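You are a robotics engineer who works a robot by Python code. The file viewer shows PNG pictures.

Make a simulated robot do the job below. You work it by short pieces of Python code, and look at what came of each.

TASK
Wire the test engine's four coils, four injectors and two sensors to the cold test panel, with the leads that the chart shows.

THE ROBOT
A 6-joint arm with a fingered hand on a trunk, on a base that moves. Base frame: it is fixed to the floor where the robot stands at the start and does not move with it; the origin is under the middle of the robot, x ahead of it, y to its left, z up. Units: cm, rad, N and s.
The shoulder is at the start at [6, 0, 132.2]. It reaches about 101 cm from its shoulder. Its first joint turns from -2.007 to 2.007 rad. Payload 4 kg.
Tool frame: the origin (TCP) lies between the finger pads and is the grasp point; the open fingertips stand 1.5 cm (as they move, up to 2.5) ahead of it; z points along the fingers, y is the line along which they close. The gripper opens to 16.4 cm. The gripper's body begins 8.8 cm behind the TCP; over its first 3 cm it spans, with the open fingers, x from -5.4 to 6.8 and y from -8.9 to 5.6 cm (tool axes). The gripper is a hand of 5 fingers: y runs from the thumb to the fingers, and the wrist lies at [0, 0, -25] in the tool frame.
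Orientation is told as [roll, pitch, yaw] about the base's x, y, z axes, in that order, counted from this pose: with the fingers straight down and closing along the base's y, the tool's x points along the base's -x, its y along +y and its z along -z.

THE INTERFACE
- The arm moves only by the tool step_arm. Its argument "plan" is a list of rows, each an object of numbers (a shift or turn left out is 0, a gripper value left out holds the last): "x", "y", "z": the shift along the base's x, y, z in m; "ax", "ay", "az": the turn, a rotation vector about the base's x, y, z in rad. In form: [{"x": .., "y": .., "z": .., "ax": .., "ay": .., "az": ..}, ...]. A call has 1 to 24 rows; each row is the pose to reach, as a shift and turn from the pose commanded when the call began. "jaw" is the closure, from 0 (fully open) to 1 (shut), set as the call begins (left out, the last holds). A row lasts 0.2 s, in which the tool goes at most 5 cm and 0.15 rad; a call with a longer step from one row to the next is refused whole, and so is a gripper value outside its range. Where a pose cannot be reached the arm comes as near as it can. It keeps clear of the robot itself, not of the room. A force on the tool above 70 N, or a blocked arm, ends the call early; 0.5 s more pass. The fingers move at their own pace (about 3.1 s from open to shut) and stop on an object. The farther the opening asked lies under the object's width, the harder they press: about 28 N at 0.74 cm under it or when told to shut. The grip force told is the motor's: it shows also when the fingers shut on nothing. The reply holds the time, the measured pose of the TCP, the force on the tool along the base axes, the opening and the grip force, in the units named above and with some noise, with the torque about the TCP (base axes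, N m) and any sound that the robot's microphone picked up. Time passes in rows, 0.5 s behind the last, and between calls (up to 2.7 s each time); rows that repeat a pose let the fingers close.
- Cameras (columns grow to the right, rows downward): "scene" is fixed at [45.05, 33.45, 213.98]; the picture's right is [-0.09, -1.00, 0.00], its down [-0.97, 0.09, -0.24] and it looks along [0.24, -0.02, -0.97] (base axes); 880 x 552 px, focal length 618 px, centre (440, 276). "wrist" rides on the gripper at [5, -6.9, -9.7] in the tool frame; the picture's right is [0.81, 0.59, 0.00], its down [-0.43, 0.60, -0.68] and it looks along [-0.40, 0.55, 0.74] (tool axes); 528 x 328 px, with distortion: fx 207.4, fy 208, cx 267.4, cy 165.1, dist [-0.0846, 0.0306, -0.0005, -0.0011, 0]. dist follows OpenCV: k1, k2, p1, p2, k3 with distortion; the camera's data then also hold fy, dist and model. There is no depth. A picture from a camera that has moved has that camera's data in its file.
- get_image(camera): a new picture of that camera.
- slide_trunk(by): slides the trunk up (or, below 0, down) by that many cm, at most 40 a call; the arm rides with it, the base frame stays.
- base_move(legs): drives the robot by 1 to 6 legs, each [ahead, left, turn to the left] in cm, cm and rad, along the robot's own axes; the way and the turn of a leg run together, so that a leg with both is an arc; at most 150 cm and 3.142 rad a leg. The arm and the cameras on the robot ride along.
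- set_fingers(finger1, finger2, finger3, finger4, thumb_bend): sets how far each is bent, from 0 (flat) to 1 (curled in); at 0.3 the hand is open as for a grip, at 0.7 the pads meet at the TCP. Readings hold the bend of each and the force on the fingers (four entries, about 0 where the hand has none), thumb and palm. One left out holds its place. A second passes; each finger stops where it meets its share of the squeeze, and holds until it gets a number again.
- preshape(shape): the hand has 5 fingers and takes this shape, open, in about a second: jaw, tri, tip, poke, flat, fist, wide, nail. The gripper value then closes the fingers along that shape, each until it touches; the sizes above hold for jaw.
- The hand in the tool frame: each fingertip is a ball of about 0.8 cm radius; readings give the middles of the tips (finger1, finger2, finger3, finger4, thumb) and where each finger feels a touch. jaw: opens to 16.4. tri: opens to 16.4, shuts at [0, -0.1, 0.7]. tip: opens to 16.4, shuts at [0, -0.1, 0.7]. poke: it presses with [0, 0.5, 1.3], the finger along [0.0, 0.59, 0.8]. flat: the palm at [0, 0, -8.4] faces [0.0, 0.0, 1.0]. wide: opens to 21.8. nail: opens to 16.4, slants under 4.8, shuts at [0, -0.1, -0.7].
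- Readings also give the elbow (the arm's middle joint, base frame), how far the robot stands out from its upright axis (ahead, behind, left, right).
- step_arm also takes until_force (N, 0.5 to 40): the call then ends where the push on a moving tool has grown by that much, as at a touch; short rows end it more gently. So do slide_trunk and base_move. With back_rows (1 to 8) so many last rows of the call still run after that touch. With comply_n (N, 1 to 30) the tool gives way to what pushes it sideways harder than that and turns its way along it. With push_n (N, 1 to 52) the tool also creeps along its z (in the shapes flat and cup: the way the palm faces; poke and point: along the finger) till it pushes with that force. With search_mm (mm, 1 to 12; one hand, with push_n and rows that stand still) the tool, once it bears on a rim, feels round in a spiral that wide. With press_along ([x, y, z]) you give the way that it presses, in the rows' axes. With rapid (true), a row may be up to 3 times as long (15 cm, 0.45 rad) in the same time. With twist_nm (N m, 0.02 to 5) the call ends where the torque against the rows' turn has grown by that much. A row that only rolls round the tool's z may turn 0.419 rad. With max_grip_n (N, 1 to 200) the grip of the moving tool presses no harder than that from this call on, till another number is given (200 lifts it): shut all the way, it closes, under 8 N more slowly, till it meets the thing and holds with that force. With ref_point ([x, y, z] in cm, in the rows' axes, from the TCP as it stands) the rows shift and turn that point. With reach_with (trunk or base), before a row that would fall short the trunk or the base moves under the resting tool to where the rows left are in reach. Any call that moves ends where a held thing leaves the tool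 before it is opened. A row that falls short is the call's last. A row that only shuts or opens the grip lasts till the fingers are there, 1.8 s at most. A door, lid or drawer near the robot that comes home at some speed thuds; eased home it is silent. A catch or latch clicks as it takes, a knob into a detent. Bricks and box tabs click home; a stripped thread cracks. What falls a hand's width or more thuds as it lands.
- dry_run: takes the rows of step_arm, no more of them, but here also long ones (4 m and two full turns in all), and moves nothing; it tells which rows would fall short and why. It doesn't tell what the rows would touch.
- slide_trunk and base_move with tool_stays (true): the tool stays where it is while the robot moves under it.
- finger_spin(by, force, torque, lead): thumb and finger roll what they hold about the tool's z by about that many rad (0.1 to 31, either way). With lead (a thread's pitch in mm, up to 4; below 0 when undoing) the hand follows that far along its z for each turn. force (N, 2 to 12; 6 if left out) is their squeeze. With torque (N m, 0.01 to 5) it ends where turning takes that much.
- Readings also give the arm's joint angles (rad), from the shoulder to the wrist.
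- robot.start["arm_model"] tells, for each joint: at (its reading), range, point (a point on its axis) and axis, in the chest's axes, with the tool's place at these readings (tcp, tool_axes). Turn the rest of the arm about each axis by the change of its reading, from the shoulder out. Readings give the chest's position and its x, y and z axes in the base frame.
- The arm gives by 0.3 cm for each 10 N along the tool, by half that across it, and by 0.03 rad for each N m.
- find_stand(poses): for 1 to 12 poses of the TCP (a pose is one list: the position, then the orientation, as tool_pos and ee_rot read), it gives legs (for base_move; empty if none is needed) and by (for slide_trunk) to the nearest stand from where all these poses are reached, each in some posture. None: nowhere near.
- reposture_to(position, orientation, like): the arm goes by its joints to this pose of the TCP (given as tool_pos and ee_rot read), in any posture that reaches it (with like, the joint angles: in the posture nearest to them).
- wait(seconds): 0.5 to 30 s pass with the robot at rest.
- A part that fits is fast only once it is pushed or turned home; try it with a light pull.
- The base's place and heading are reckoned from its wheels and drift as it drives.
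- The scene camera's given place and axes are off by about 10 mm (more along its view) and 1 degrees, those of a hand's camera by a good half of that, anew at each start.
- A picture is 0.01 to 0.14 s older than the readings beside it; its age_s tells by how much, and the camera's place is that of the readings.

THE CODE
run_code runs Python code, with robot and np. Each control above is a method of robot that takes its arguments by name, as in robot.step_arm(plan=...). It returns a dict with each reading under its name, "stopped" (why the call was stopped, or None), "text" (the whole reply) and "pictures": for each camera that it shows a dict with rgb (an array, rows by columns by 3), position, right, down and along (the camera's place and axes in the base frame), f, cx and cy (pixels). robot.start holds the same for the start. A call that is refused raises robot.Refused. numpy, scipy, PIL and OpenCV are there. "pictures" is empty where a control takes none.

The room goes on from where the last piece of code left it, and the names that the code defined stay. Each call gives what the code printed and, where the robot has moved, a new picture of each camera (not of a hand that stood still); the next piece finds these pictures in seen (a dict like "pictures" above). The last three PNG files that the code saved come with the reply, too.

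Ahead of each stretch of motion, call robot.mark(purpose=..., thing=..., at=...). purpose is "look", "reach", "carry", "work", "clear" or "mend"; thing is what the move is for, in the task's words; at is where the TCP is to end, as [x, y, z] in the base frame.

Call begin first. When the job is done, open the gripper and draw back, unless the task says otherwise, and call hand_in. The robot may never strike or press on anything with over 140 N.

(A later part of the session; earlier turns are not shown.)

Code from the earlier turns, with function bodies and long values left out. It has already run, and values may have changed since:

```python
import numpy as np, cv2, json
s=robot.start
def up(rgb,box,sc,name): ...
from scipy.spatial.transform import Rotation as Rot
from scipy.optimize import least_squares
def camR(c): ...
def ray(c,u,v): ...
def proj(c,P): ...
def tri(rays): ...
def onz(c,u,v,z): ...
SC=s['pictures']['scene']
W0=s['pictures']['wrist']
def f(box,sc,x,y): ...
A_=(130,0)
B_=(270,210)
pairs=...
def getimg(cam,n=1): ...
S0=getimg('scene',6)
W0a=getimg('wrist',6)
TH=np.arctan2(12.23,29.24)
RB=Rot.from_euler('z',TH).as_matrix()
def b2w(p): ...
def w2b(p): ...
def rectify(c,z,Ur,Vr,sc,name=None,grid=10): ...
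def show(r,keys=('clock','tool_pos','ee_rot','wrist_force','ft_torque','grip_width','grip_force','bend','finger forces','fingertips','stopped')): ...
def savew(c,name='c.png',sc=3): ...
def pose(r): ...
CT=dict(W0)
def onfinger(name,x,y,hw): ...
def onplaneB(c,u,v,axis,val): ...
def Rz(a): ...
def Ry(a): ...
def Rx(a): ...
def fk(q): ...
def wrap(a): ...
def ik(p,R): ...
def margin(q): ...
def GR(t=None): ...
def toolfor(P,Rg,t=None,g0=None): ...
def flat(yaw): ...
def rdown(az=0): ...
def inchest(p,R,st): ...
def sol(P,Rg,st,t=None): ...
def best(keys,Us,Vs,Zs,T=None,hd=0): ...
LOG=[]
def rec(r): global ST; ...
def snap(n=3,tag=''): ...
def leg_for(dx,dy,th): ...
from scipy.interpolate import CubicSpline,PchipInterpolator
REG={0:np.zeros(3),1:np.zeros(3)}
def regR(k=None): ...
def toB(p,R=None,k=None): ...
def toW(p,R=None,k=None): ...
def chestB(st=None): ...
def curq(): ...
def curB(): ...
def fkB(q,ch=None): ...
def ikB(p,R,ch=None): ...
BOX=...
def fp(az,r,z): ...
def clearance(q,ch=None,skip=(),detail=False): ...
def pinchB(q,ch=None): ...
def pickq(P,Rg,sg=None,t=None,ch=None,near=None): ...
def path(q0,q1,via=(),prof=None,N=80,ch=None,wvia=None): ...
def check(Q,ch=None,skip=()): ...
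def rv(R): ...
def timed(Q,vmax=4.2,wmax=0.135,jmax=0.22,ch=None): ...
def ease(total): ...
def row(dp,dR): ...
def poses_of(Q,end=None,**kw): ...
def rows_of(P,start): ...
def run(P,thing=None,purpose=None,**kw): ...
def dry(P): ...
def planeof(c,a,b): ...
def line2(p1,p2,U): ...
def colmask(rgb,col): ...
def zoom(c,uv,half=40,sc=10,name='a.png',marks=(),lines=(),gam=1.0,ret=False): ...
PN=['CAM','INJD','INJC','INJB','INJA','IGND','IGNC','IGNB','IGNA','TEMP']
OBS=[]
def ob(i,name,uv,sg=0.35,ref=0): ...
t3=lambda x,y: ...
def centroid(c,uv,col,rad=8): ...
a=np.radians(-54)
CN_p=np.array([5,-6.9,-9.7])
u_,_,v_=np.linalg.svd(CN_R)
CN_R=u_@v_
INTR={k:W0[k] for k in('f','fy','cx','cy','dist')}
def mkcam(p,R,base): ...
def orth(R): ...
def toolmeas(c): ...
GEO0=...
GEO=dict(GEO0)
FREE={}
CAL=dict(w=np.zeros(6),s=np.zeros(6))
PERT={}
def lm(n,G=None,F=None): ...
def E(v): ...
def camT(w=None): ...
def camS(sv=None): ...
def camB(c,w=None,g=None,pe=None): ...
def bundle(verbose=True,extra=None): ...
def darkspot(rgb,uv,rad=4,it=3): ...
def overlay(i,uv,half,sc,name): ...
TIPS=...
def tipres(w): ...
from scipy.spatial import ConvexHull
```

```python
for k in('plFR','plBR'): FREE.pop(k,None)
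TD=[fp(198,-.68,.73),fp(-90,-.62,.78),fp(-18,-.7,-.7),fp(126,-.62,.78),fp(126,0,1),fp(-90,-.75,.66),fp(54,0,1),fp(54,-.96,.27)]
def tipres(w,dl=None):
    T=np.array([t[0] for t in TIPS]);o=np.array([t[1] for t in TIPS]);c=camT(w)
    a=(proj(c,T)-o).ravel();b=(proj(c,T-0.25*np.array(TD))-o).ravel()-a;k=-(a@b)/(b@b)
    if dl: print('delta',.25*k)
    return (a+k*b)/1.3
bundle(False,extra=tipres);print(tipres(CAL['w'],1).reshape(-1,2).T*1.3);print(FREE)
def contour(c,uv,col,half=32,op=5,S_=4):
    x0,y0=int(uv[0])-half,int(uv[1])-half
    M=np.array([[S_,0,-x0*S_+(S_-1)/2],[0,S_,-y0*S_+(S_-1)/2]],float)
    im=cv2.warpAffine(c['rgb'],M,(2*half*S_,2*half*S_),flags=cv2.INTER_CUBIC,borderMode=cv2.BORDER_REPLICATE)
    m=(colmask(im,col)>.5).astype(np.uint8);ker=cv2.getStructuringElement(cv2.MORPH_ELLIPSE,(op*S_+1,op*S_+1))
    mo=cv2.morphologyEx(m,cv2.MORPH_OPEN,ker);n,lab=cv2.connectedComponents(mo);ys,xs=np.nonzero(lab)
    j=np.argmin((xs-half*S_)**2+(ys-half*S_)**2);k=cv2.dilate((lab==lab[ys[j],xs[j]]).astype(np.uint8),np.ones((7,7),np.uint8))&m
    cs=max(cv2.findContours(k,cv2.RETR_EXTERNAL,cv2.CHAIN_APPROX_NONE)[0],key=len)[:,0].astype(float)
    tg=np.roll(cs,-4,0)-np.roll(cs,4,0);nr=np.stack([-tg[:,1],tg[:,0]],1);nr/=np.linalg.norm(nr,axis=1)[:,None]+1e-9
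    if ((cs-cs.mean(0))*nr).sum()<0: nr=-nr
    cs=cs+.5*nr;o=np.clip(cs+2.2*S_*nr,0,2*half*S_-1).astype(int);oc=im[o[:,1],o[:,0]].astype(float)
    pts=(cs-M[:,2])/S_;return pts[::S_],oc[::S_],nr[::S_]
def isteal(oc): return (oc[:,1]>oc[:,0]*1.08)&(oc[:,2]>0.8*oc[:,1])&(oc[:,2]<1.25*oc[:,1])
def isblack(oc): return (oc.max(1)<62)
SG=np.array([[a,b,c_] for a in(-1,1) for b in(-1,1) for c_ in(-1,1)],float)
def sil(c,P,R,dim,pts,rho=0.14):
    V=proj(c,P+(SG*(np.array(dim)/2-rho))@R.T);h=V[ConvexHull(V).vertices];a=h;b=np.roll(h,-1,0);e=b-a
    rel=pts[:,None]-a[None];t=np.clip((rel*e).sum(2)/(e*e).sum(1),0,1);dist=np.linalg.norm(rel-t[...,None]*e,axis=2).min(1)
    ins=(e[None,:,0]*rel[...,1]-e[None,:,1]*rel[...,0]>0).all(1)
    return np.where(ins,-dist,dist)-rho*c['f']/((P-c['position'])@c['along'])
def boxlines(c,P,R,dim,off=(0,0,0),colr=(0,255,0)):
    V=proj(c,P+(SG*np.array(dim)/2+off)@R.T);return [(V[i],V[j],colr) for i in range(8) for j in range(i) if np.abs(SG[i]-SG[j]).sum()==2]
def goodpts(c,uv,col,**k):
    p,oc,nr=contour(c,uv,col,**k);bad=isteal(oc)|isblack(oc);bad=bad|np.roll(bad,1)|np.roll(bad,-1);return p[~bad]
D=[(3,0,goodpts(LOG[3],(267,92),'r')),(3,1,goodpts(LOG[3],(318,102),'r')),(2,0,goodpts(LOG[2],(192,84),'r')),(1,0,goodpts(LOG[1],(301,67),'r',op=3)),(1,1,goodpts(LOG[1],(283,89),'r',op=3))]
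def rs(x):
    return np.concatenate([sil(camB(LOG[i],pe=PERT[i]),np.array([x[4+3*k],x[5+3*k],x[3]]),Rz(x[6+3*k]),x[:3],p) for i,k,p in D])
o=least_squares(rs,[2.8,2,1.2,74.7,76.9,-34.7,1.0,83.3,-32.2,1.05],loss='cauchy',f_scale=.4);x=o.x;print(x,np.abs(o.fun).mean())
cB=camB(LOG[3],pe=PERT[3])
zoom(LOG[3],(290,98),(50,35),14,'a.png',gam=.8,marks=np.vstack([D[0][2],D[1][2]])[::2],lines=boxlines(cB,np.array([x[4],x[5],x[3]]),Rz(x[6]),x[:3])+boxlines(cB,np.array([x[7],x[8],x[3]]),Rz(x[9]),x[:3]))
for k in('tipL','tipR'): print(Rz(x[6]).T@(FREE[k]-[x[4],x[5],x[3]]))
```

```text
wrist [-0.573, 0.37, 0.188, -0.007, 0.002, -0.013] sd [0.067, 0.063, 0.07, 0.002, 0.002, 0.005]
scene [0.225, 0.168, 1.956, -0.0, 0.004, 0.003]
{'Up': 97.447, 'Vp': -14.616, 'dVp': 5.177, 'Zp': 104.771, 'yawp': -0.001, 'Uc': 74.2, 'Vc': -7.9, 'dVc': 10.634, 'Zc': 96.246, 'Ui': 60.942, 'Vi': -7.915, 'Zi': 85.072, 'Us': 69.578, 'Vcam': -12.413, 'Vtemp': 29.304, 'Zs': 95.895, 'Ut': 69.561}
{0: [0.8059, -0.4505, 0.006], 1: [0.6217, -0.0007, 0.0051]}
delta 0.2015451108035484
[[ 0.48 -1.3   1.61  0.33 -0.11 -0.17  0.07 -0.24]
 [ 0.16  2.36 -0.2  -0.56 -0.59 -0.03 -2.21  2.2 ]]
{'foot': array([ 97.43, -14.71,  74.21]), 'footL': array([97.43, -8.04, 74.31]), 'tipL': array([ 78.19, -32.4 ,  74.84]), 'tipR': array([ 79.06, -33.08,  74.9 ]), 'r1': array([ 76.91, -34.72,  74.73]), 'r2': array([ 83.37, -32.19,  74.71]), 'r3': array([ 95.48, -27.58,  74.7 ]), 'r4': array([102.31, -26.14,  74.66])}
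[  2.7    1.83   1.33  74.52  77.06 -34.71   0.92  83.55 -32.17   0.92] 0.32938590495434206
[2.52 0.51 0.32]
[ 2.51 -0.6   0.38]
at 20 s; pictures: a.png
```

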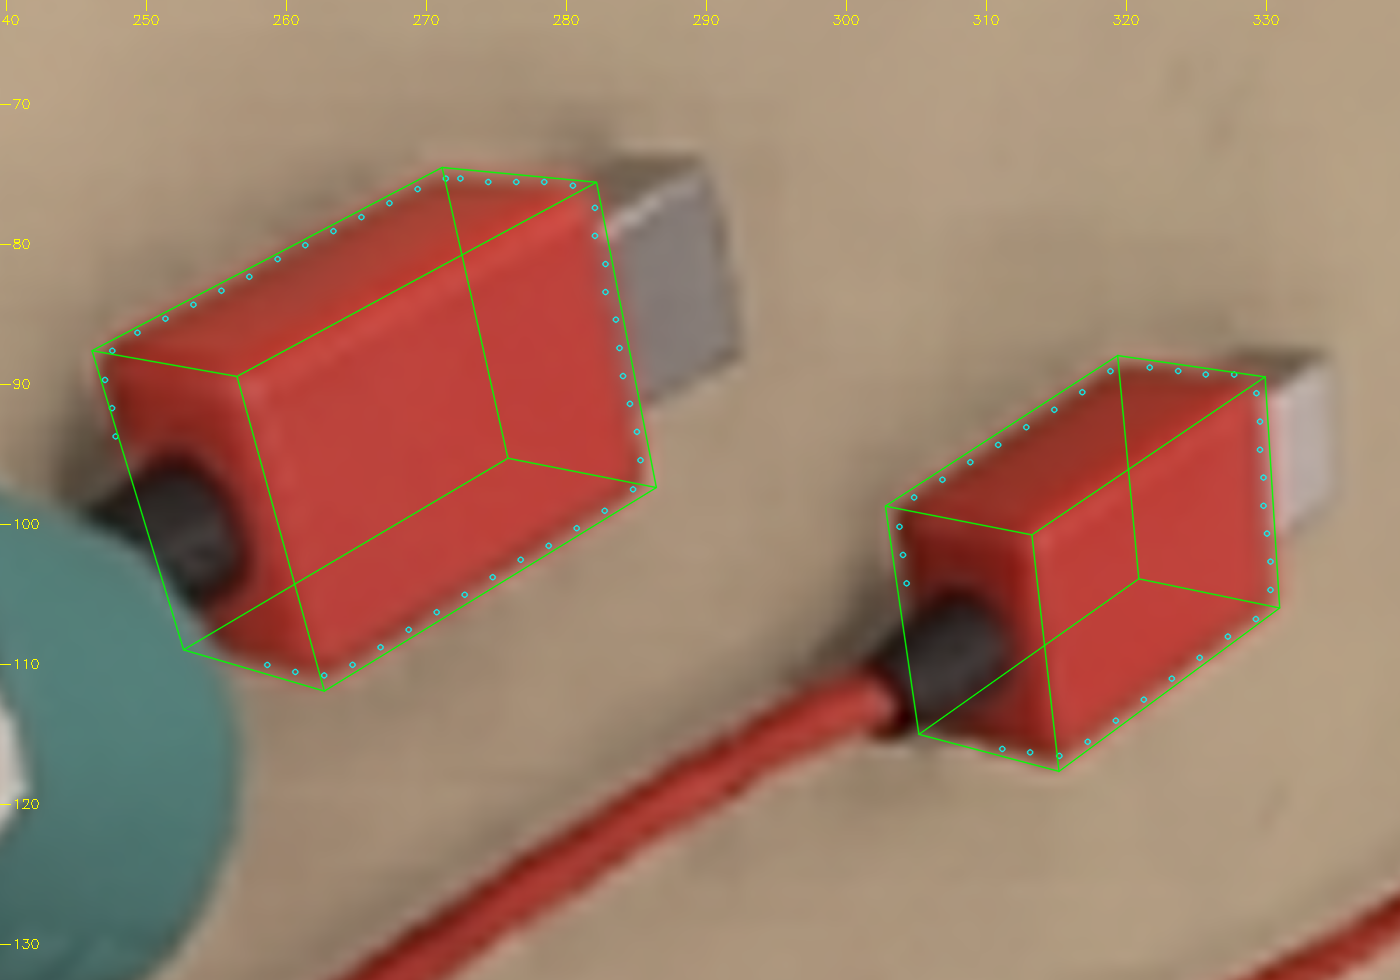

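```python
PLUG=np.array([x[4],x[5],x[3]]);PYAW=x[6]
def tipsG(st=None,t=None):
    T=np.array((ST if st is None else st)['fingertips']);mid=(T[4]+T[2])/2;return mid,(T-mid)@GR(t)
r=rec(robot.set_fingers(finger4=1.0,finger2=1.0,thumb_bend=0.6,finger3=0.6));show(r,('bend','fingertips','finger forces','grip_force'))
print(tipsG())
c=snap(3,'tuck');savew(c)
```

```text
bend [1.0, 0.8, 0.6, 0.89, 0.61]
fingertips [[-2.08, 0.69, -5.21], [-0.54, -0.48, -0.78], [-1.72, 2.35, 0.78], [1.6, 0.31, -2.72], [-0.01, -2.54, 0.45]]
finger forces [0.0, 0.1, 0.1, 0.0, 0.0, 0.0]
grip_force 0.1
>> mean force: [-0.16, 0.28, 0.1]
(array([-0.86, -0.09,  0.61]), array([[-4.58, -1.12,  3.72],
       [-0.79,  0.47,  1.16],
       [ 0.07, -2.59, -0.16],
       [-0.4 ,  0.38,  4.13],
       [-0.07,  2.59,  0.16]]))
at 21 s; pictures: scene, wrist, c.png
```

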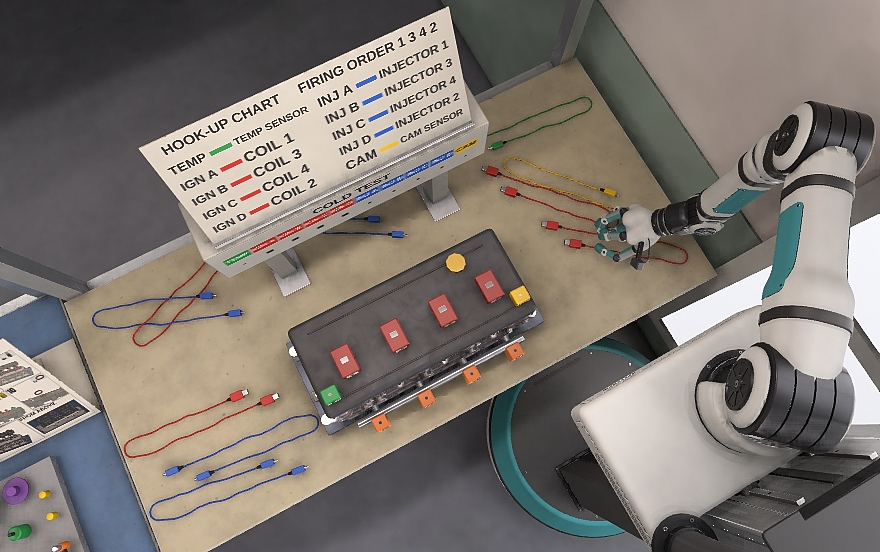

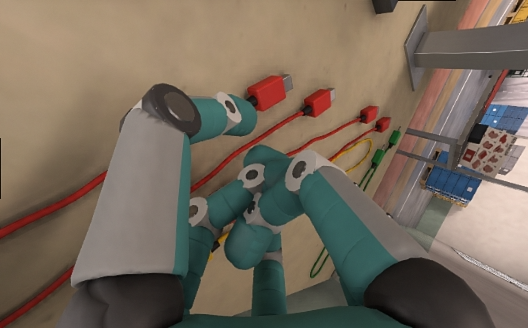

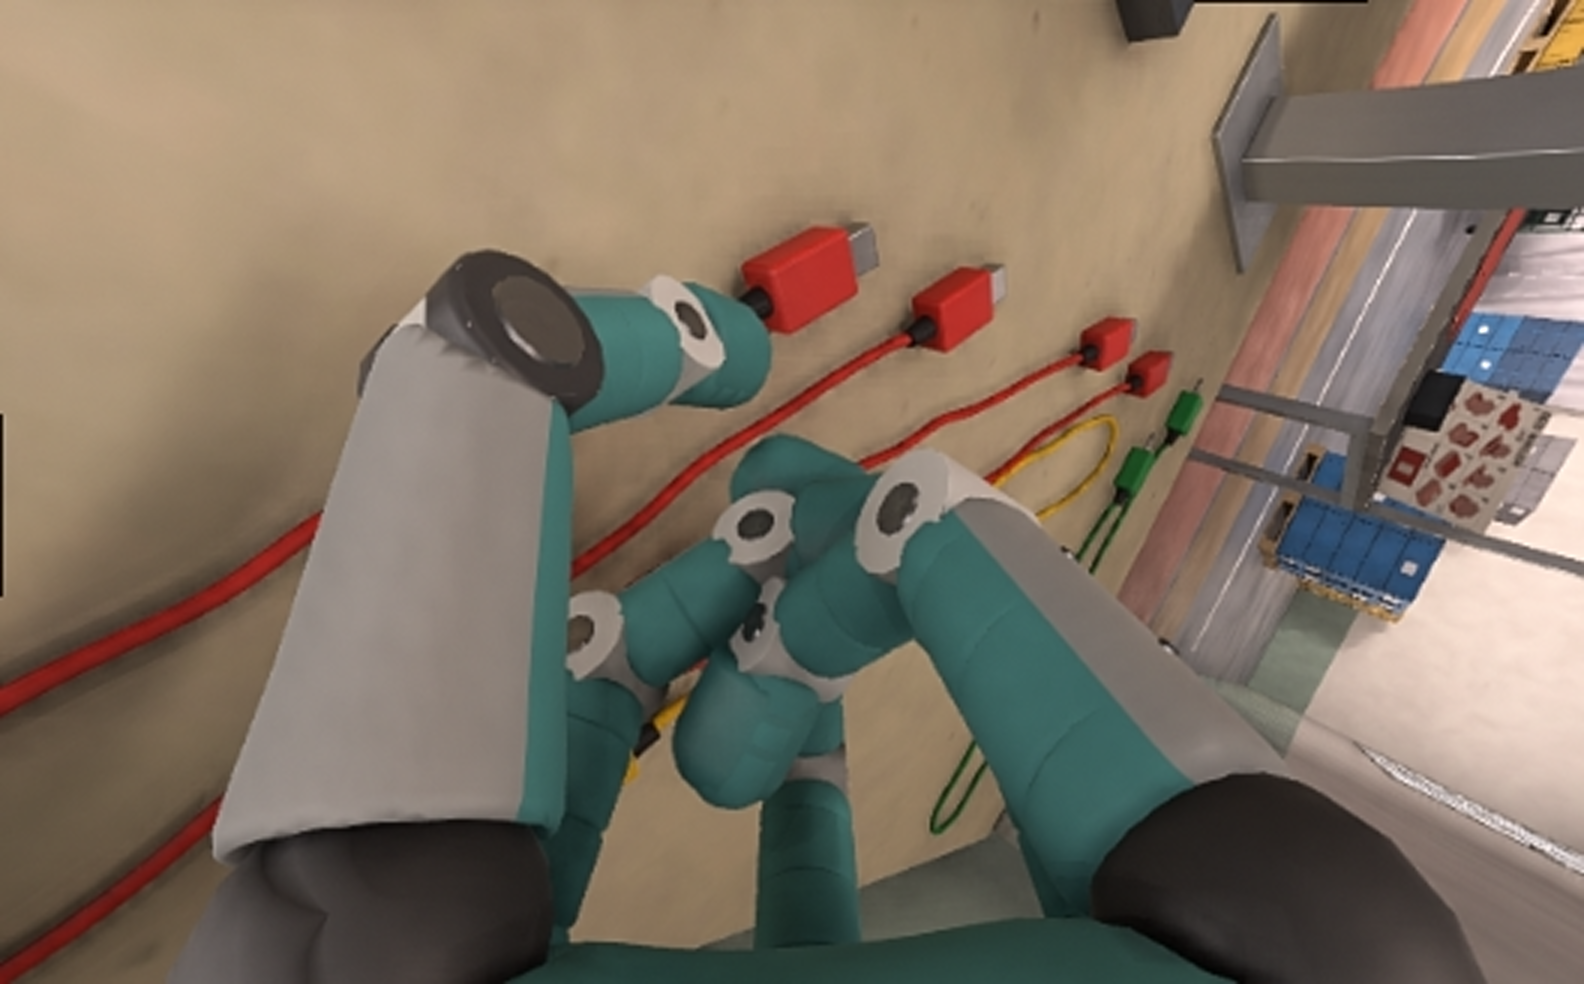

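```python
K=('bend','fingertips','finger forces')
r=rec(robot.set_fingers(finger2=0.64,finger4=0.62));show(r,K)
r=rec(robot.set_fingers(finger2=1.0));show(r,K)
r=rec(robot.set_fingers(finger4=1.0,finger3=0.615,thumb_bend=0.615));show(r,K)
TILT=np.radians(37);print(tipsG())
c=snap(3,'tuck');savew(c)
```

```text
bend [1.0, 0.64, 0.6, 0.64, 0.6]
fingertips [[-2.02, 0.74, -4.75], [1.22, 1.66, 0.73], [-1.72, 2.35, 0.78], [-2.18, -0.75, 0.48], [0.01, -2.81, 0.47]]
finger forces [0.0, 0.0, 0.1, 0.0, 0.0, 0.0]
>> mean force: [-0.04, -0.33, -0.14]
bend [1.0, 0.88, 0.6, 0.62, 0.6]
fingertips [[-2.17, 0.59, -4.88], [-0.95, -1.37, -2.37], [-1.72, 2.35, 0.78], [-2.28, -0.86, 0.7], [0.01, -2.81, 0.47]]
finger forces [0.0, 0.0, 0.0, 0.0, 0.0, 0.0]
>> mean force: [0.11, 0.04, -0.28]
bend [1.0, 0.91, 0.61, 0.8, 0.62]
fingertips [[-2.16, 0.76, -5.29], [-0.97, -1.46, -3.01], [-1.66, 2.11, 0.74], [0.52, 0.07, -1.02], [-0.04, -2.37, 0.47]]
finger forces [0.0, 0.0, 0.1, 0.1, 0.0, 0.0]
>> mean force: [0.24, 0.16, -0.11]
(array([-0.85, -0.13,  0.6 ]), array([[-4.32, -1.25,  4.12],
       [-2.59,  1.23,  2.57],
       [ 0.02, -2.38, -0.15],
       [ 0.11,  0.23,  2.12],
       [-0.02,  2.38,  0.15]]))
at 25 s; pictures: scene, wrist, c.png
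```

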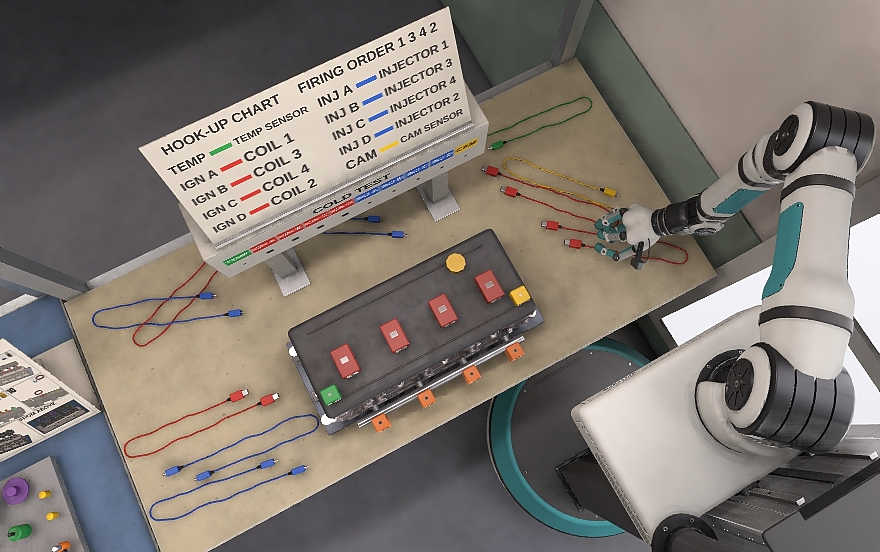

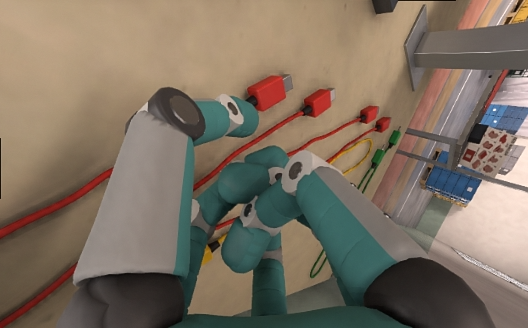

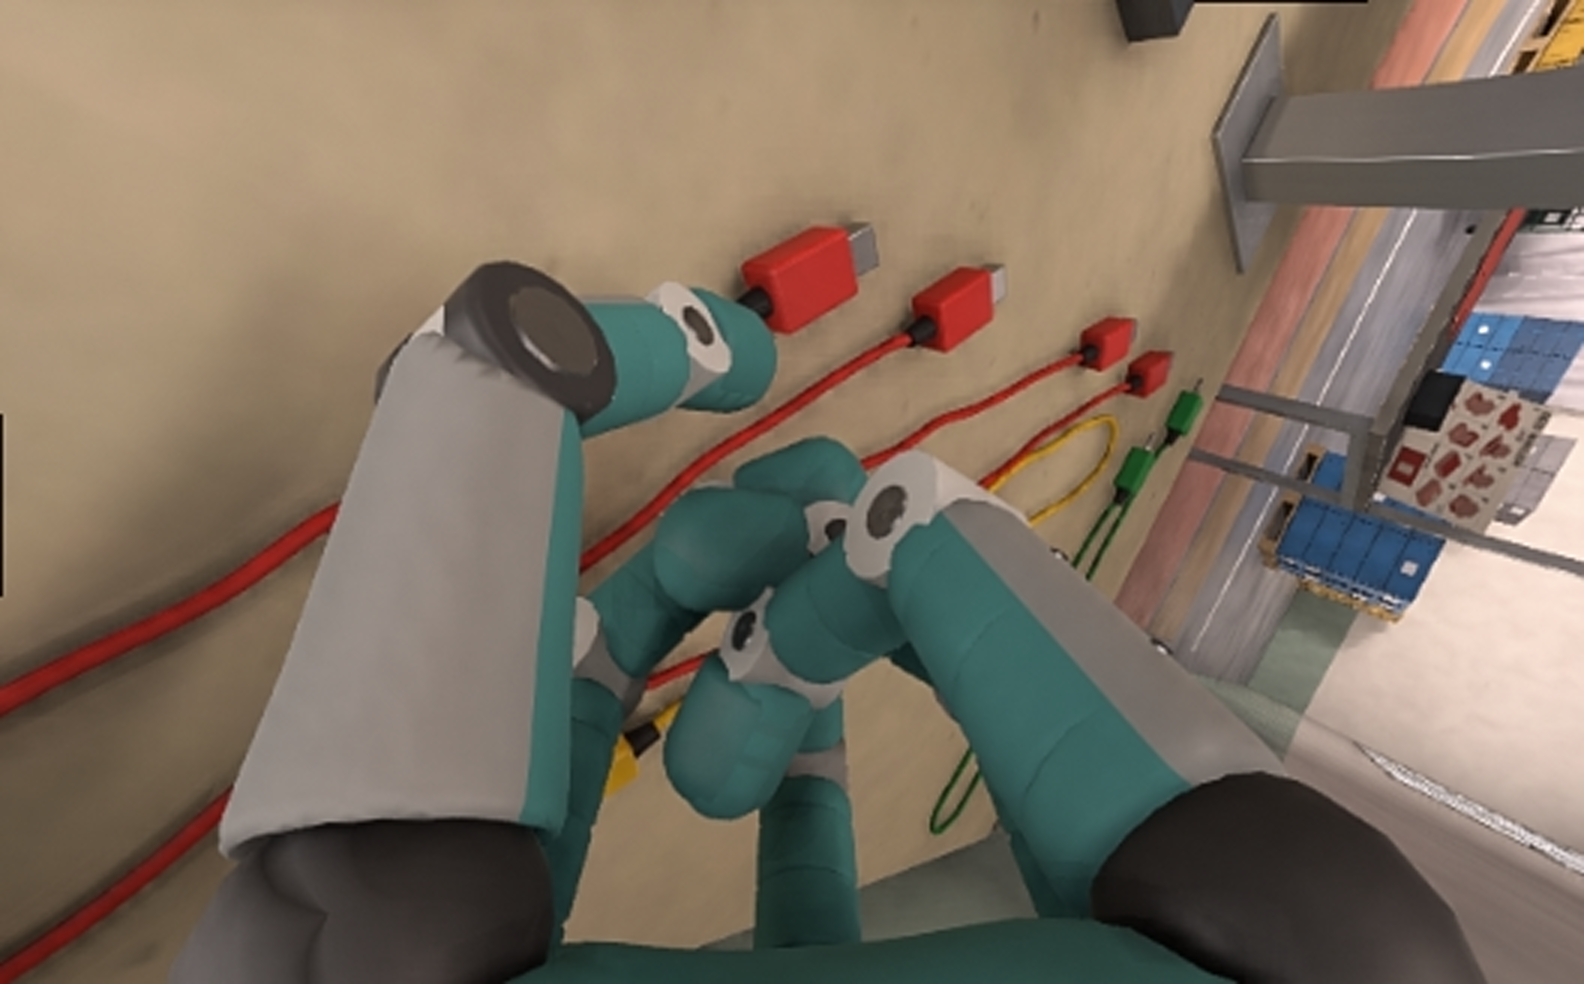

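```python
ZT=73.9
def setboxes():
    G=GEO
    BOX.update({'table':([55,-60,68],[120,78,ZT]),'engine':([65.8,-15.5,70],[85.2,32.3,93.3]),'plate':([64,-19.5,70],[87,37,76.3]),
    'panel':([G['Up'],-18.9,101.2],[108,36.2,114]),'oil':([79.3,-6.6,92],[83.8,-2.1,95.4]),'rail':([61.5,-11.5,79],[66,28,83])})
    for n in('cam','temp'): p=lm(n);BOX[n]=(p-[1.6,1.6,3],p+[1.6,1.6,0])
    for i in '1234':
        p=lm('c'+i);BOX['coil'+i]=(p-[3.2,1.8,3],p+[3,1.8,0]);p=lm('i'+i);BOX['inj'+i]=(p-[1.6,1.6,6],p+[1.6,1.6,0])
    for i in range(8): BOX['chart%d'%i]=([99+i*1.22,-17,113.7+i*2.45],[101.5+i*1.22,34,116.2+i*2.45])
setboxes()
def lin(target,via=(),start=None,vmax=2.5,wmax=0.1):
    """short Cartesian move; via: tool positions"""
    p0,R0=curB() if start is None else start;p1,R1=target
    pts=np.array([p0]+list(via)+[p1]);L=np.r_[0,np.cumsum(np.linalg.norm(np.diff(pts,axis=0),axis=1)+1e-6)]
    sp=PchipInterpolator(L/L[-1],pts) if len(pts)>2 else (lambda u:p0+(p1-p0)*u)
    a=rv(R1@R0.T);tot=max(L[-1]/vmax,np.linalg.norm(a)/wmax,1e-3)
    us=ease(tot)/tot if tot>0.6 else [1.]
    return [(sp(u),E(a*u)@R0) for u in us]
def grasp_pose(P,yaw,back=0.55,h=0.0,roll=None):
    T=np.array(ST['fingertips']);mid=(T[4]+T[2])/2;Tg=(T-mid)@GR()
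    if roll is None: roll=-0.6*np.arctan2(Tg[4,2]-Tg[2,2],Tg[4,1]-Tg[2,1])
    Rg=Rz(yaw)@Rx(roll);low=min((Rg@Tg[2])[2],(Rg@Tg[4])[2])
    return toolfor(np.array([P[0],P[1],ZT+0.8-low+h])-back*Rz(yaw)[:,0],Rg,g0=mid)
tg=grasp_pose(PLUG,PYAW,h=0.0)
# correct for this picture's pose error
tg=(tg[0]-PERT[3][:3]*0,tg[1])
P=lin(tg,via=[tg[0]+Rz(PYAW)@[-0.8,0,2.0]]);print(len(P),[clearance(min(ikB(*x),key=lambda q:np.abs(q-curq()).sum())) for x in P[-2:]])
r=run(P,"red lead for coil 4","reach",until_force=2.5);show(r)
print(curB()[0]-tg[0],rv(curB()[1]@tg[1].T))
T=curB()[0]+np.array(ST['fingertips'])@curB()[1].T;print(T[[2,4]],(T[[2,4]]-PLUG)@Rz(PYAW))
c=snap(4,'at R1a');zoom(c,(262,135),(60,45),12,'a.png',gam=.8,lines=boxlines(camB(c),PLUG,Rz(PYAW),[2.7,1.83,1.33]))
```

```text
4 [(1.08, 'table', 0), (-0.04, 'table', 0)]
!! stopped stopped in row 4: the force on the tool changed by as much as was asked; the commanded pose now lies on the row's line, as far along as the tool got err 0.25
clock 28.0
tool_pos [83.6, -2.99, 75.94]
ee_rot [0.269, 0.597, -1.421]
wrist_force [-0.4, 1.5, 1.2]
ft_torque [0.0, -0.06, -0.01]
grip_width 5.45
grip_force 0.0
bend [1.0, 0.93, 0.61, 0.81, 0.61]
finger forces [0.0, 0.1, 1.6, 0.0, 0.0, 0.0]
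fingertips [[-2.24, 0.68, -5.61], [-1.1, -1.41, -3.29], [-1.47, 2.07, 0.73], [0.76, 0.24, -1.18], [0.0, -2.23, 0.29]]
stopped stopped in row 4: the force on the tool changed by as much as was asked; the commanded pose now lies on the row's line, as far along as the tool got
>> touch: [-, -, [-1.88, 1.7, 1.64], -, -]
>> joints allow a turn about the tool's z of: [5.061, -0.873]
>> stopped in row 4: the force on the tool changed by as much as was asked; the commanded pose now lies on the row's line, as far along as the tool got
[-0.    0.16  0.19] [0. 0. 0.]
[[ 78.63 -36.25  74.99]
 [ 74.87 -33.66  75.22]] [[-0.27 -2.18  0.47]
 [-0.49  2.37  0.7 ]]
at 28 s; pictures: scene, wrist, a.png
```

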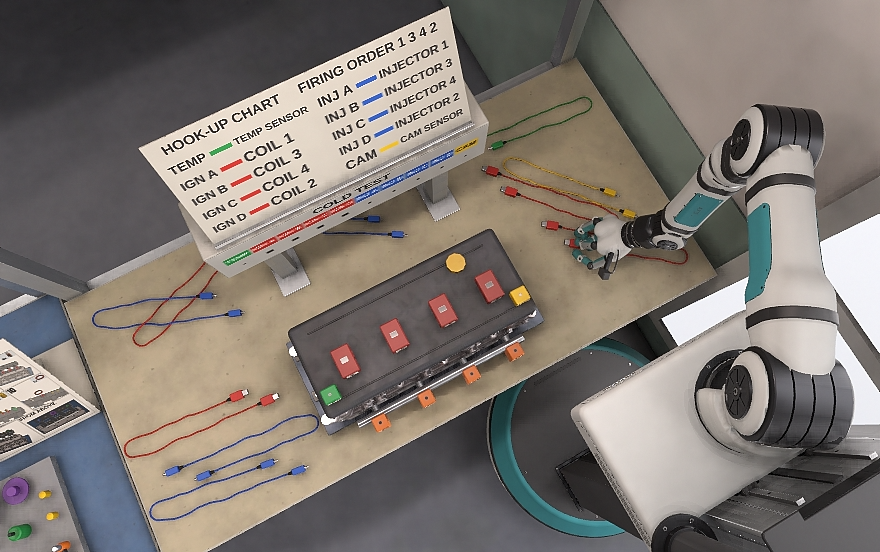

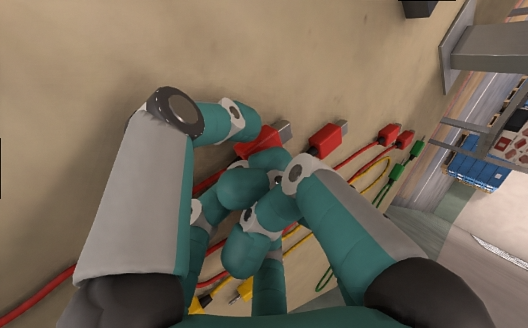

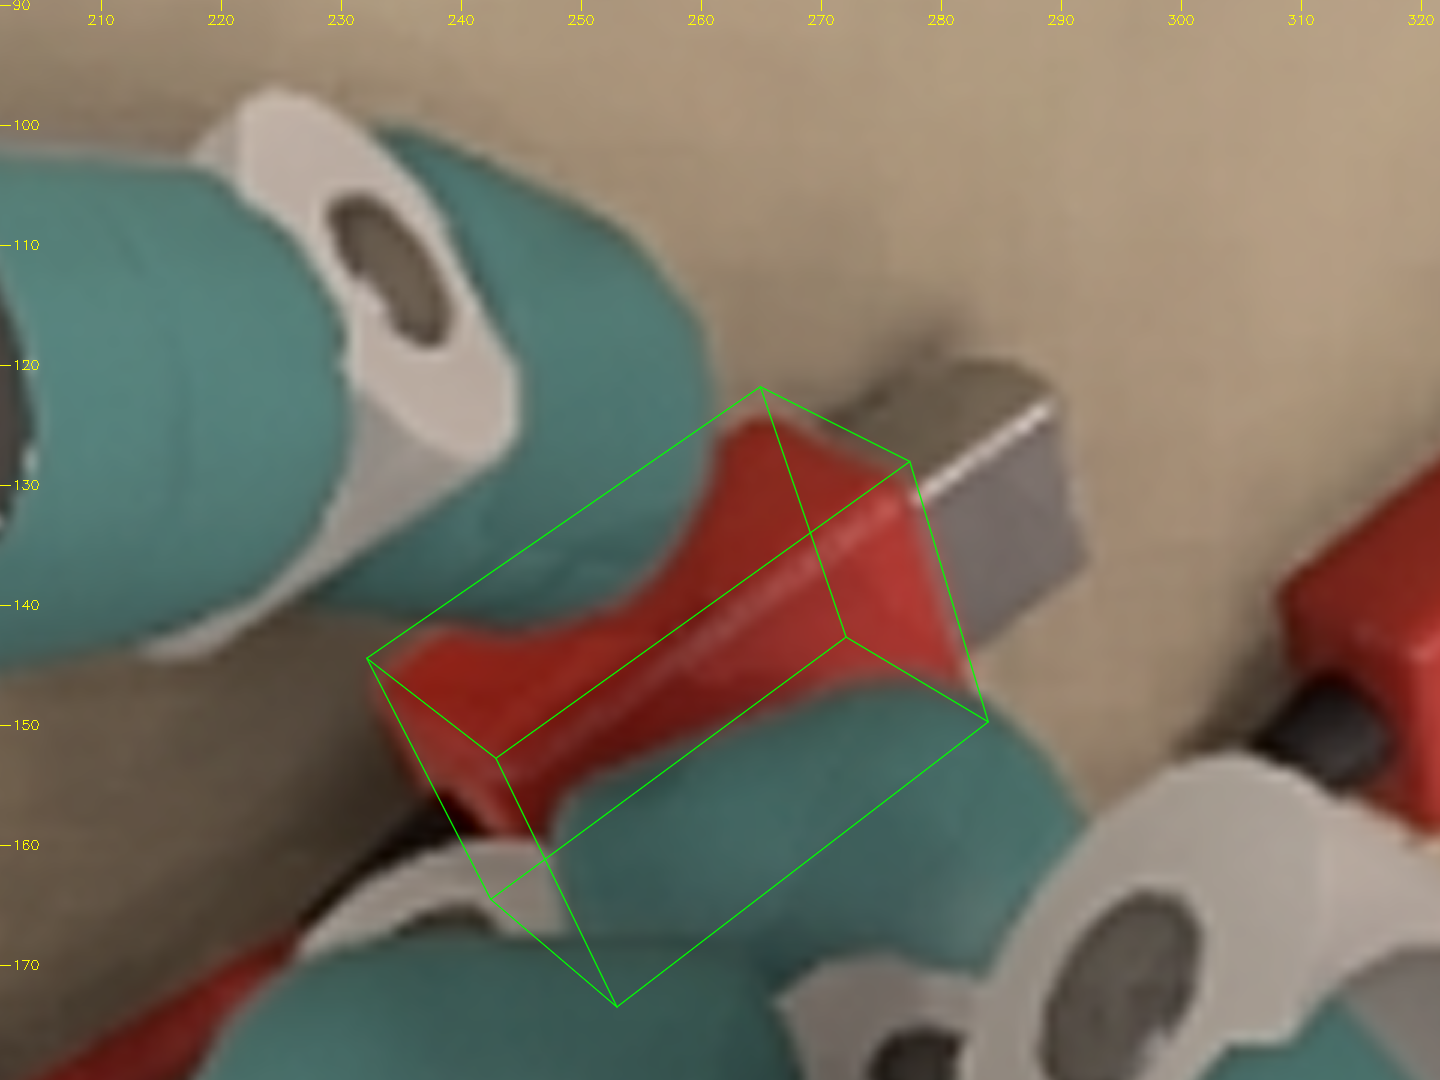

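```python
p0,R0=curB();piv=T[2];ax=Rz(PYAW)[:,0];dR=E(-ax*np.radians(2.5))
tg=(piv+dR@(p0-piv)+[0,0,-0.08]+Rz(PYAW)@[-0.1,-0.08,0],dR@R0)
r=run([tg],"red lead for coil 4","reach");show(r,K+('wrist_force',))
r=rec(robot.set_fingers(thumb_bend=0.7,finger3=0.7));show(r,K+('wrist_force','grip_force'))
T=curB()[0]+np.array(ST['fingertips'])@curB()[1].T;print(T[[2,4]],(T[[2,4]]-PLUG)@Rz(PYAW))
c=snap(4,'closed R1a');zoom(c,(262,135),(60,45),12,'a.png',gam=.8,lines=boxlines(camB(c),PLUG,Rz(PYAW),[2.7,1.83,1.33]))
```

```text
bend [1.0, 0.93, 0.61, 0.81, 0.62]
fingertips [[-2.24, 0.68, -5.61], [-1.1, -1.41, -3.29], [-1.53, 2.09, 0.74], [0.76, 0.24, -1.18], [0.0, -2.23, 0.29]]
finger forces [0.0, 0.1, 4.4, 0.0, 0.0, 0.1]
wrist_force [-0.9, -1.2, 4.1]
>> touch: [-, -, [-1.85, 1.73, 1.55], -, -]
>> joints allow a turn about the tool's z of: [5.061, -0.698]
bend [1.0, 0.93, 0.6, 0.81, 0.72]
fingertips [[-2.2, 0.6, -5.71], [-1.09, -1.44, -3.3], [-1.17, 2.45, 0.97], [0.75, 0.34, -1.21], [0.0, -0.33, 0.26]]
finger forces [0.1, 0.0, 5.8, 0.0, 4.4, 0.0]
wrist_force [0.7, -0.5, 3.0]
grip_force 5.4
>> mean force: [-0.73, -0.54, 3.47]
>> touch: [-, -, [-1.13, 1.97, 1.29], -, [-0.21, 0.11, 0.09]]
[[ 79.27 -36.38  74.99]
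 [ 76.71 -34.7   75.46]] [[ 0.02 -2.77  0.48]
 [-0.21  0.28  0.94]]
at 30 s; pictures: scene, wrist, a.png
```

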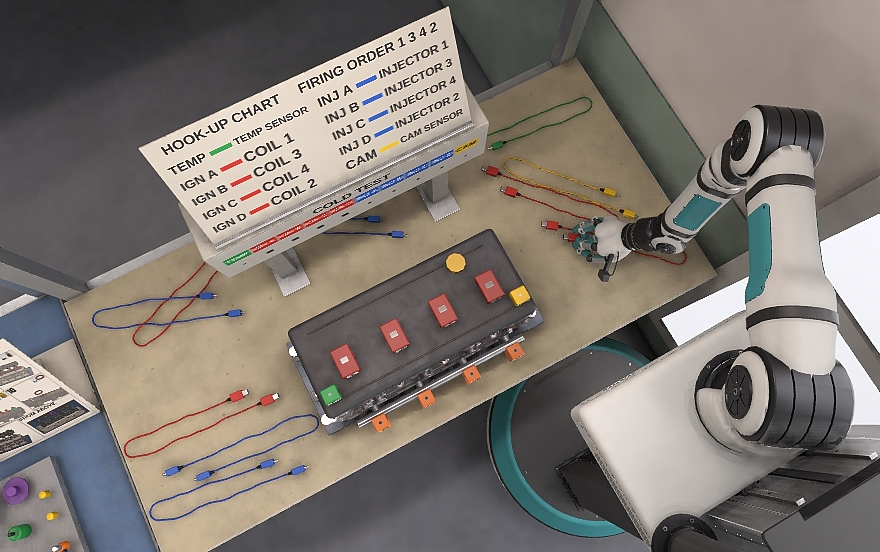

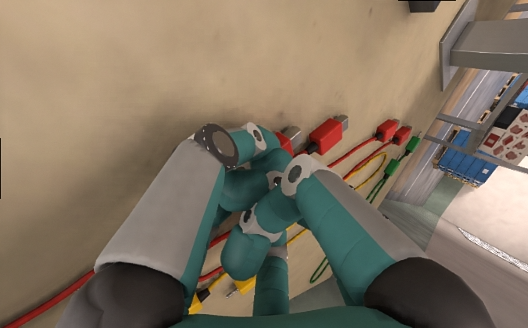

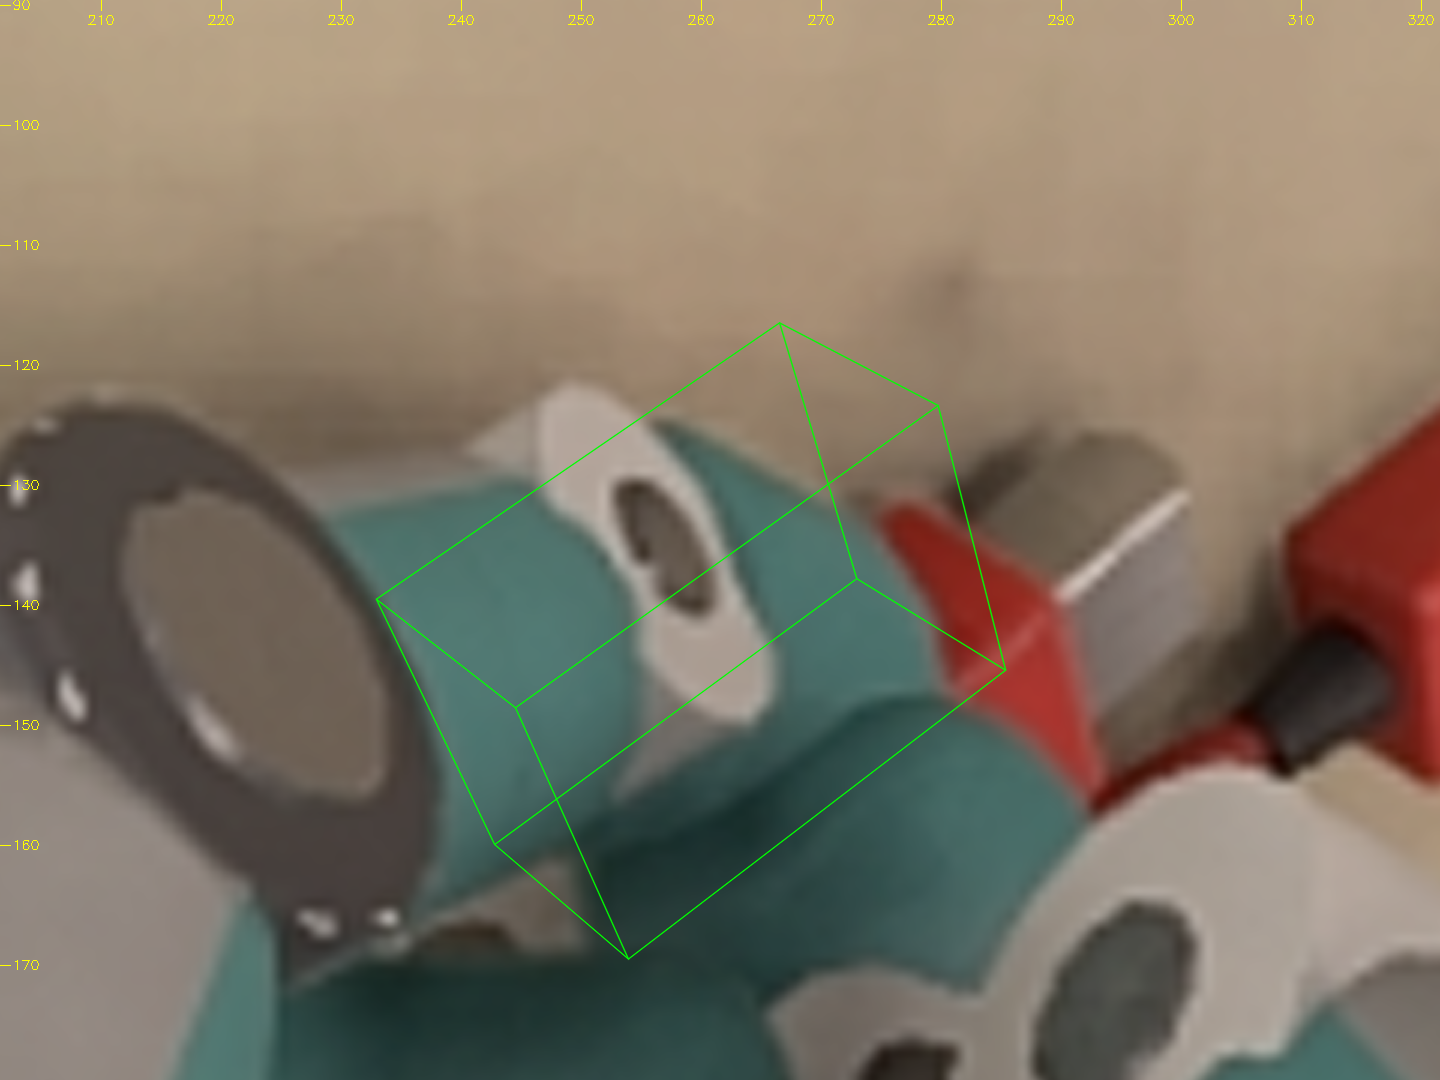

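```python
robot.mark(purpose="mend",thing="red lead for coil 4",at=[float(v) for v in toW(curB()[0])])
r=rec(robot.set_fingers(thumb_bend=0.6,finger3=0.6,finger2=0.91,finger4=0.81));show(r,K+('wrist_force','grip_force'))
T=curB()[0]+np.array(ST['fingertips'])@curB()[1].T;print((T[[2,4]]-PLUG)@Rz(PYAW));print(tipsG())
c=snap(4,'reopen R1a');zoom(c,(262,135),(60,45),12,'a.png',gam=.8,lines=boxlines(camB(c),PLUG,Rz(PYAW),[2.7,1.83,1.33]))
```

```text
bend [1.0, 0.9, 0.62, 0.79, 0.59]
fingertips [[-2.2, 0.7, -5.34], [-1.01, -1.46, -2.76], [-1.29, 2.21, 0.6], [0.57, 0.22, -0.73], [0.02, -2.61, 0.12]]
finger forces [0.1, 0.0, 0.1, 0.0, 0.0, 0.0]
wrist_force [-0.5, 0.4, -0.2]
grip_force 0.2
>> mean force: [0.7, 0.83, 4.87]
[[-0.35 -2.44  0.57]
 [-0.84  2.55  0.4 ]]
(array([-0.64, -0.2 ,  0.36]), array([[-4.4 , -1.34,  3.82],
       [-2.47,  1.08,  2.04],
       [ 0.24, -2.49, -0.12],
       [ 0.36, -0.03,  1.64],
       [-0.24,  2.49,  0.12]]))
at 31 s; pictures: scene, wrist, a.png
```

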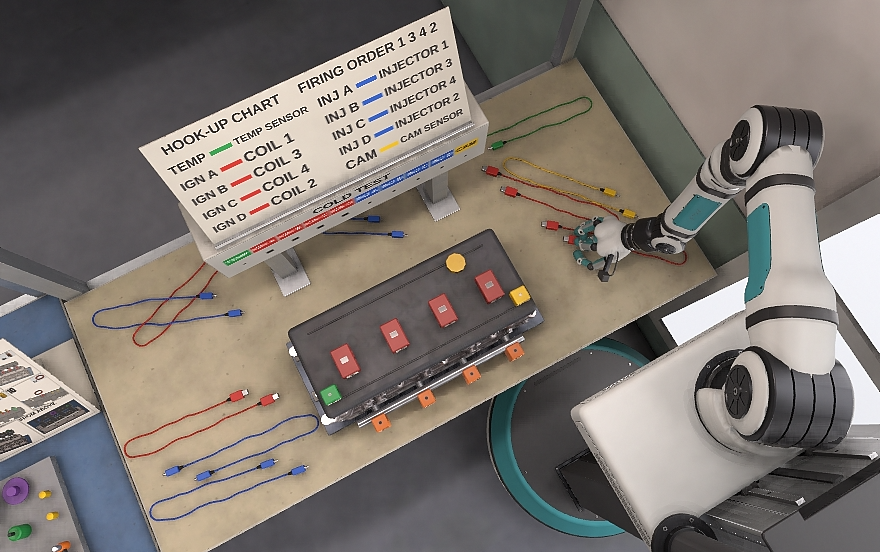

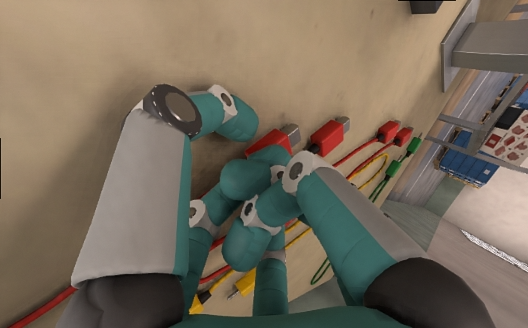

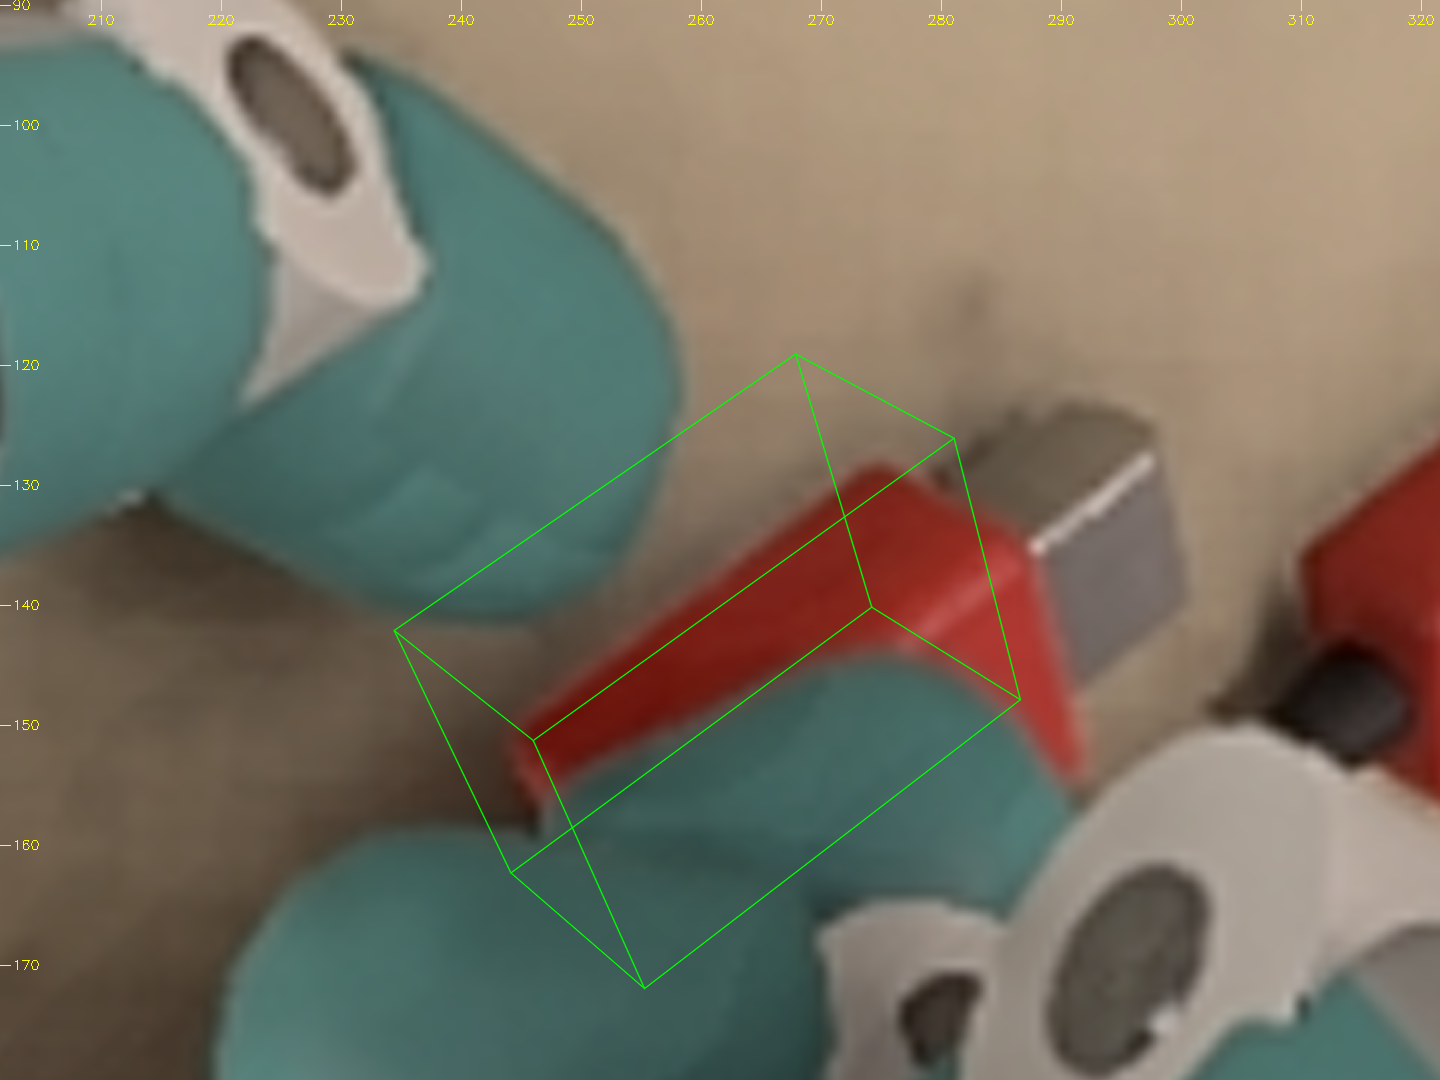

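```python
DIM={'r':np.array([2.7,1.83,1.33])}
def fit_flat(c,P,yaw,col,cam=None,op=4,draw='a.png',z=None,half=32):
    cam=camB(c) if cam is None else cam;z=ZT+DIM[col][2]/2-0.04 if z is None else z
    pts=goodpts(c,proj(cam,[P[0],P[1],z]),col,op=op,half=half);bst=None
    for d0 in([0,0],[.5,0],[-.5,0],[0,.5],[0,-.5]):
        o=least_squares(lambda x:sil(cam,np.array([x[0],x[1],z]),Rz(x[2]),DIM[col],pts),[P[0]+d0[0],P[1]+d0[1],yaw],loss='cauchy',f_scale=.5)
        if bst is None or o.cost<bst.cost: bst=o
    x=bst.x;Pn=np.array([x[0],x[1],z]);print('flat fit',Pn,'yaw',round(float(np.degrees(x[2])),1),'n',len(pts),'med',np.median(np.abs(bst.fun)).round(2))
    if draw: zoom(c,proj(cam,Pn),(45,34),12,draw,gam=.8,marks=pts[::2],lines=boxlines(cam,Pn,Rz(x[2]),DIM[col]))
    return Pn,x[2]
P2,Y2=fit_flat(c,PLUG+Rz(PYAW)@[0,-.9,0],PYAW,'r')
print((P2-PLUG)@Rz(PYAW))
```

```text
flat fit [ 77.97 -34.96  74.53] yaw 53.0 n 54 med 0.05
[ 0.35 -0.88  0.01]
at 31 s; pictures: a.png
```

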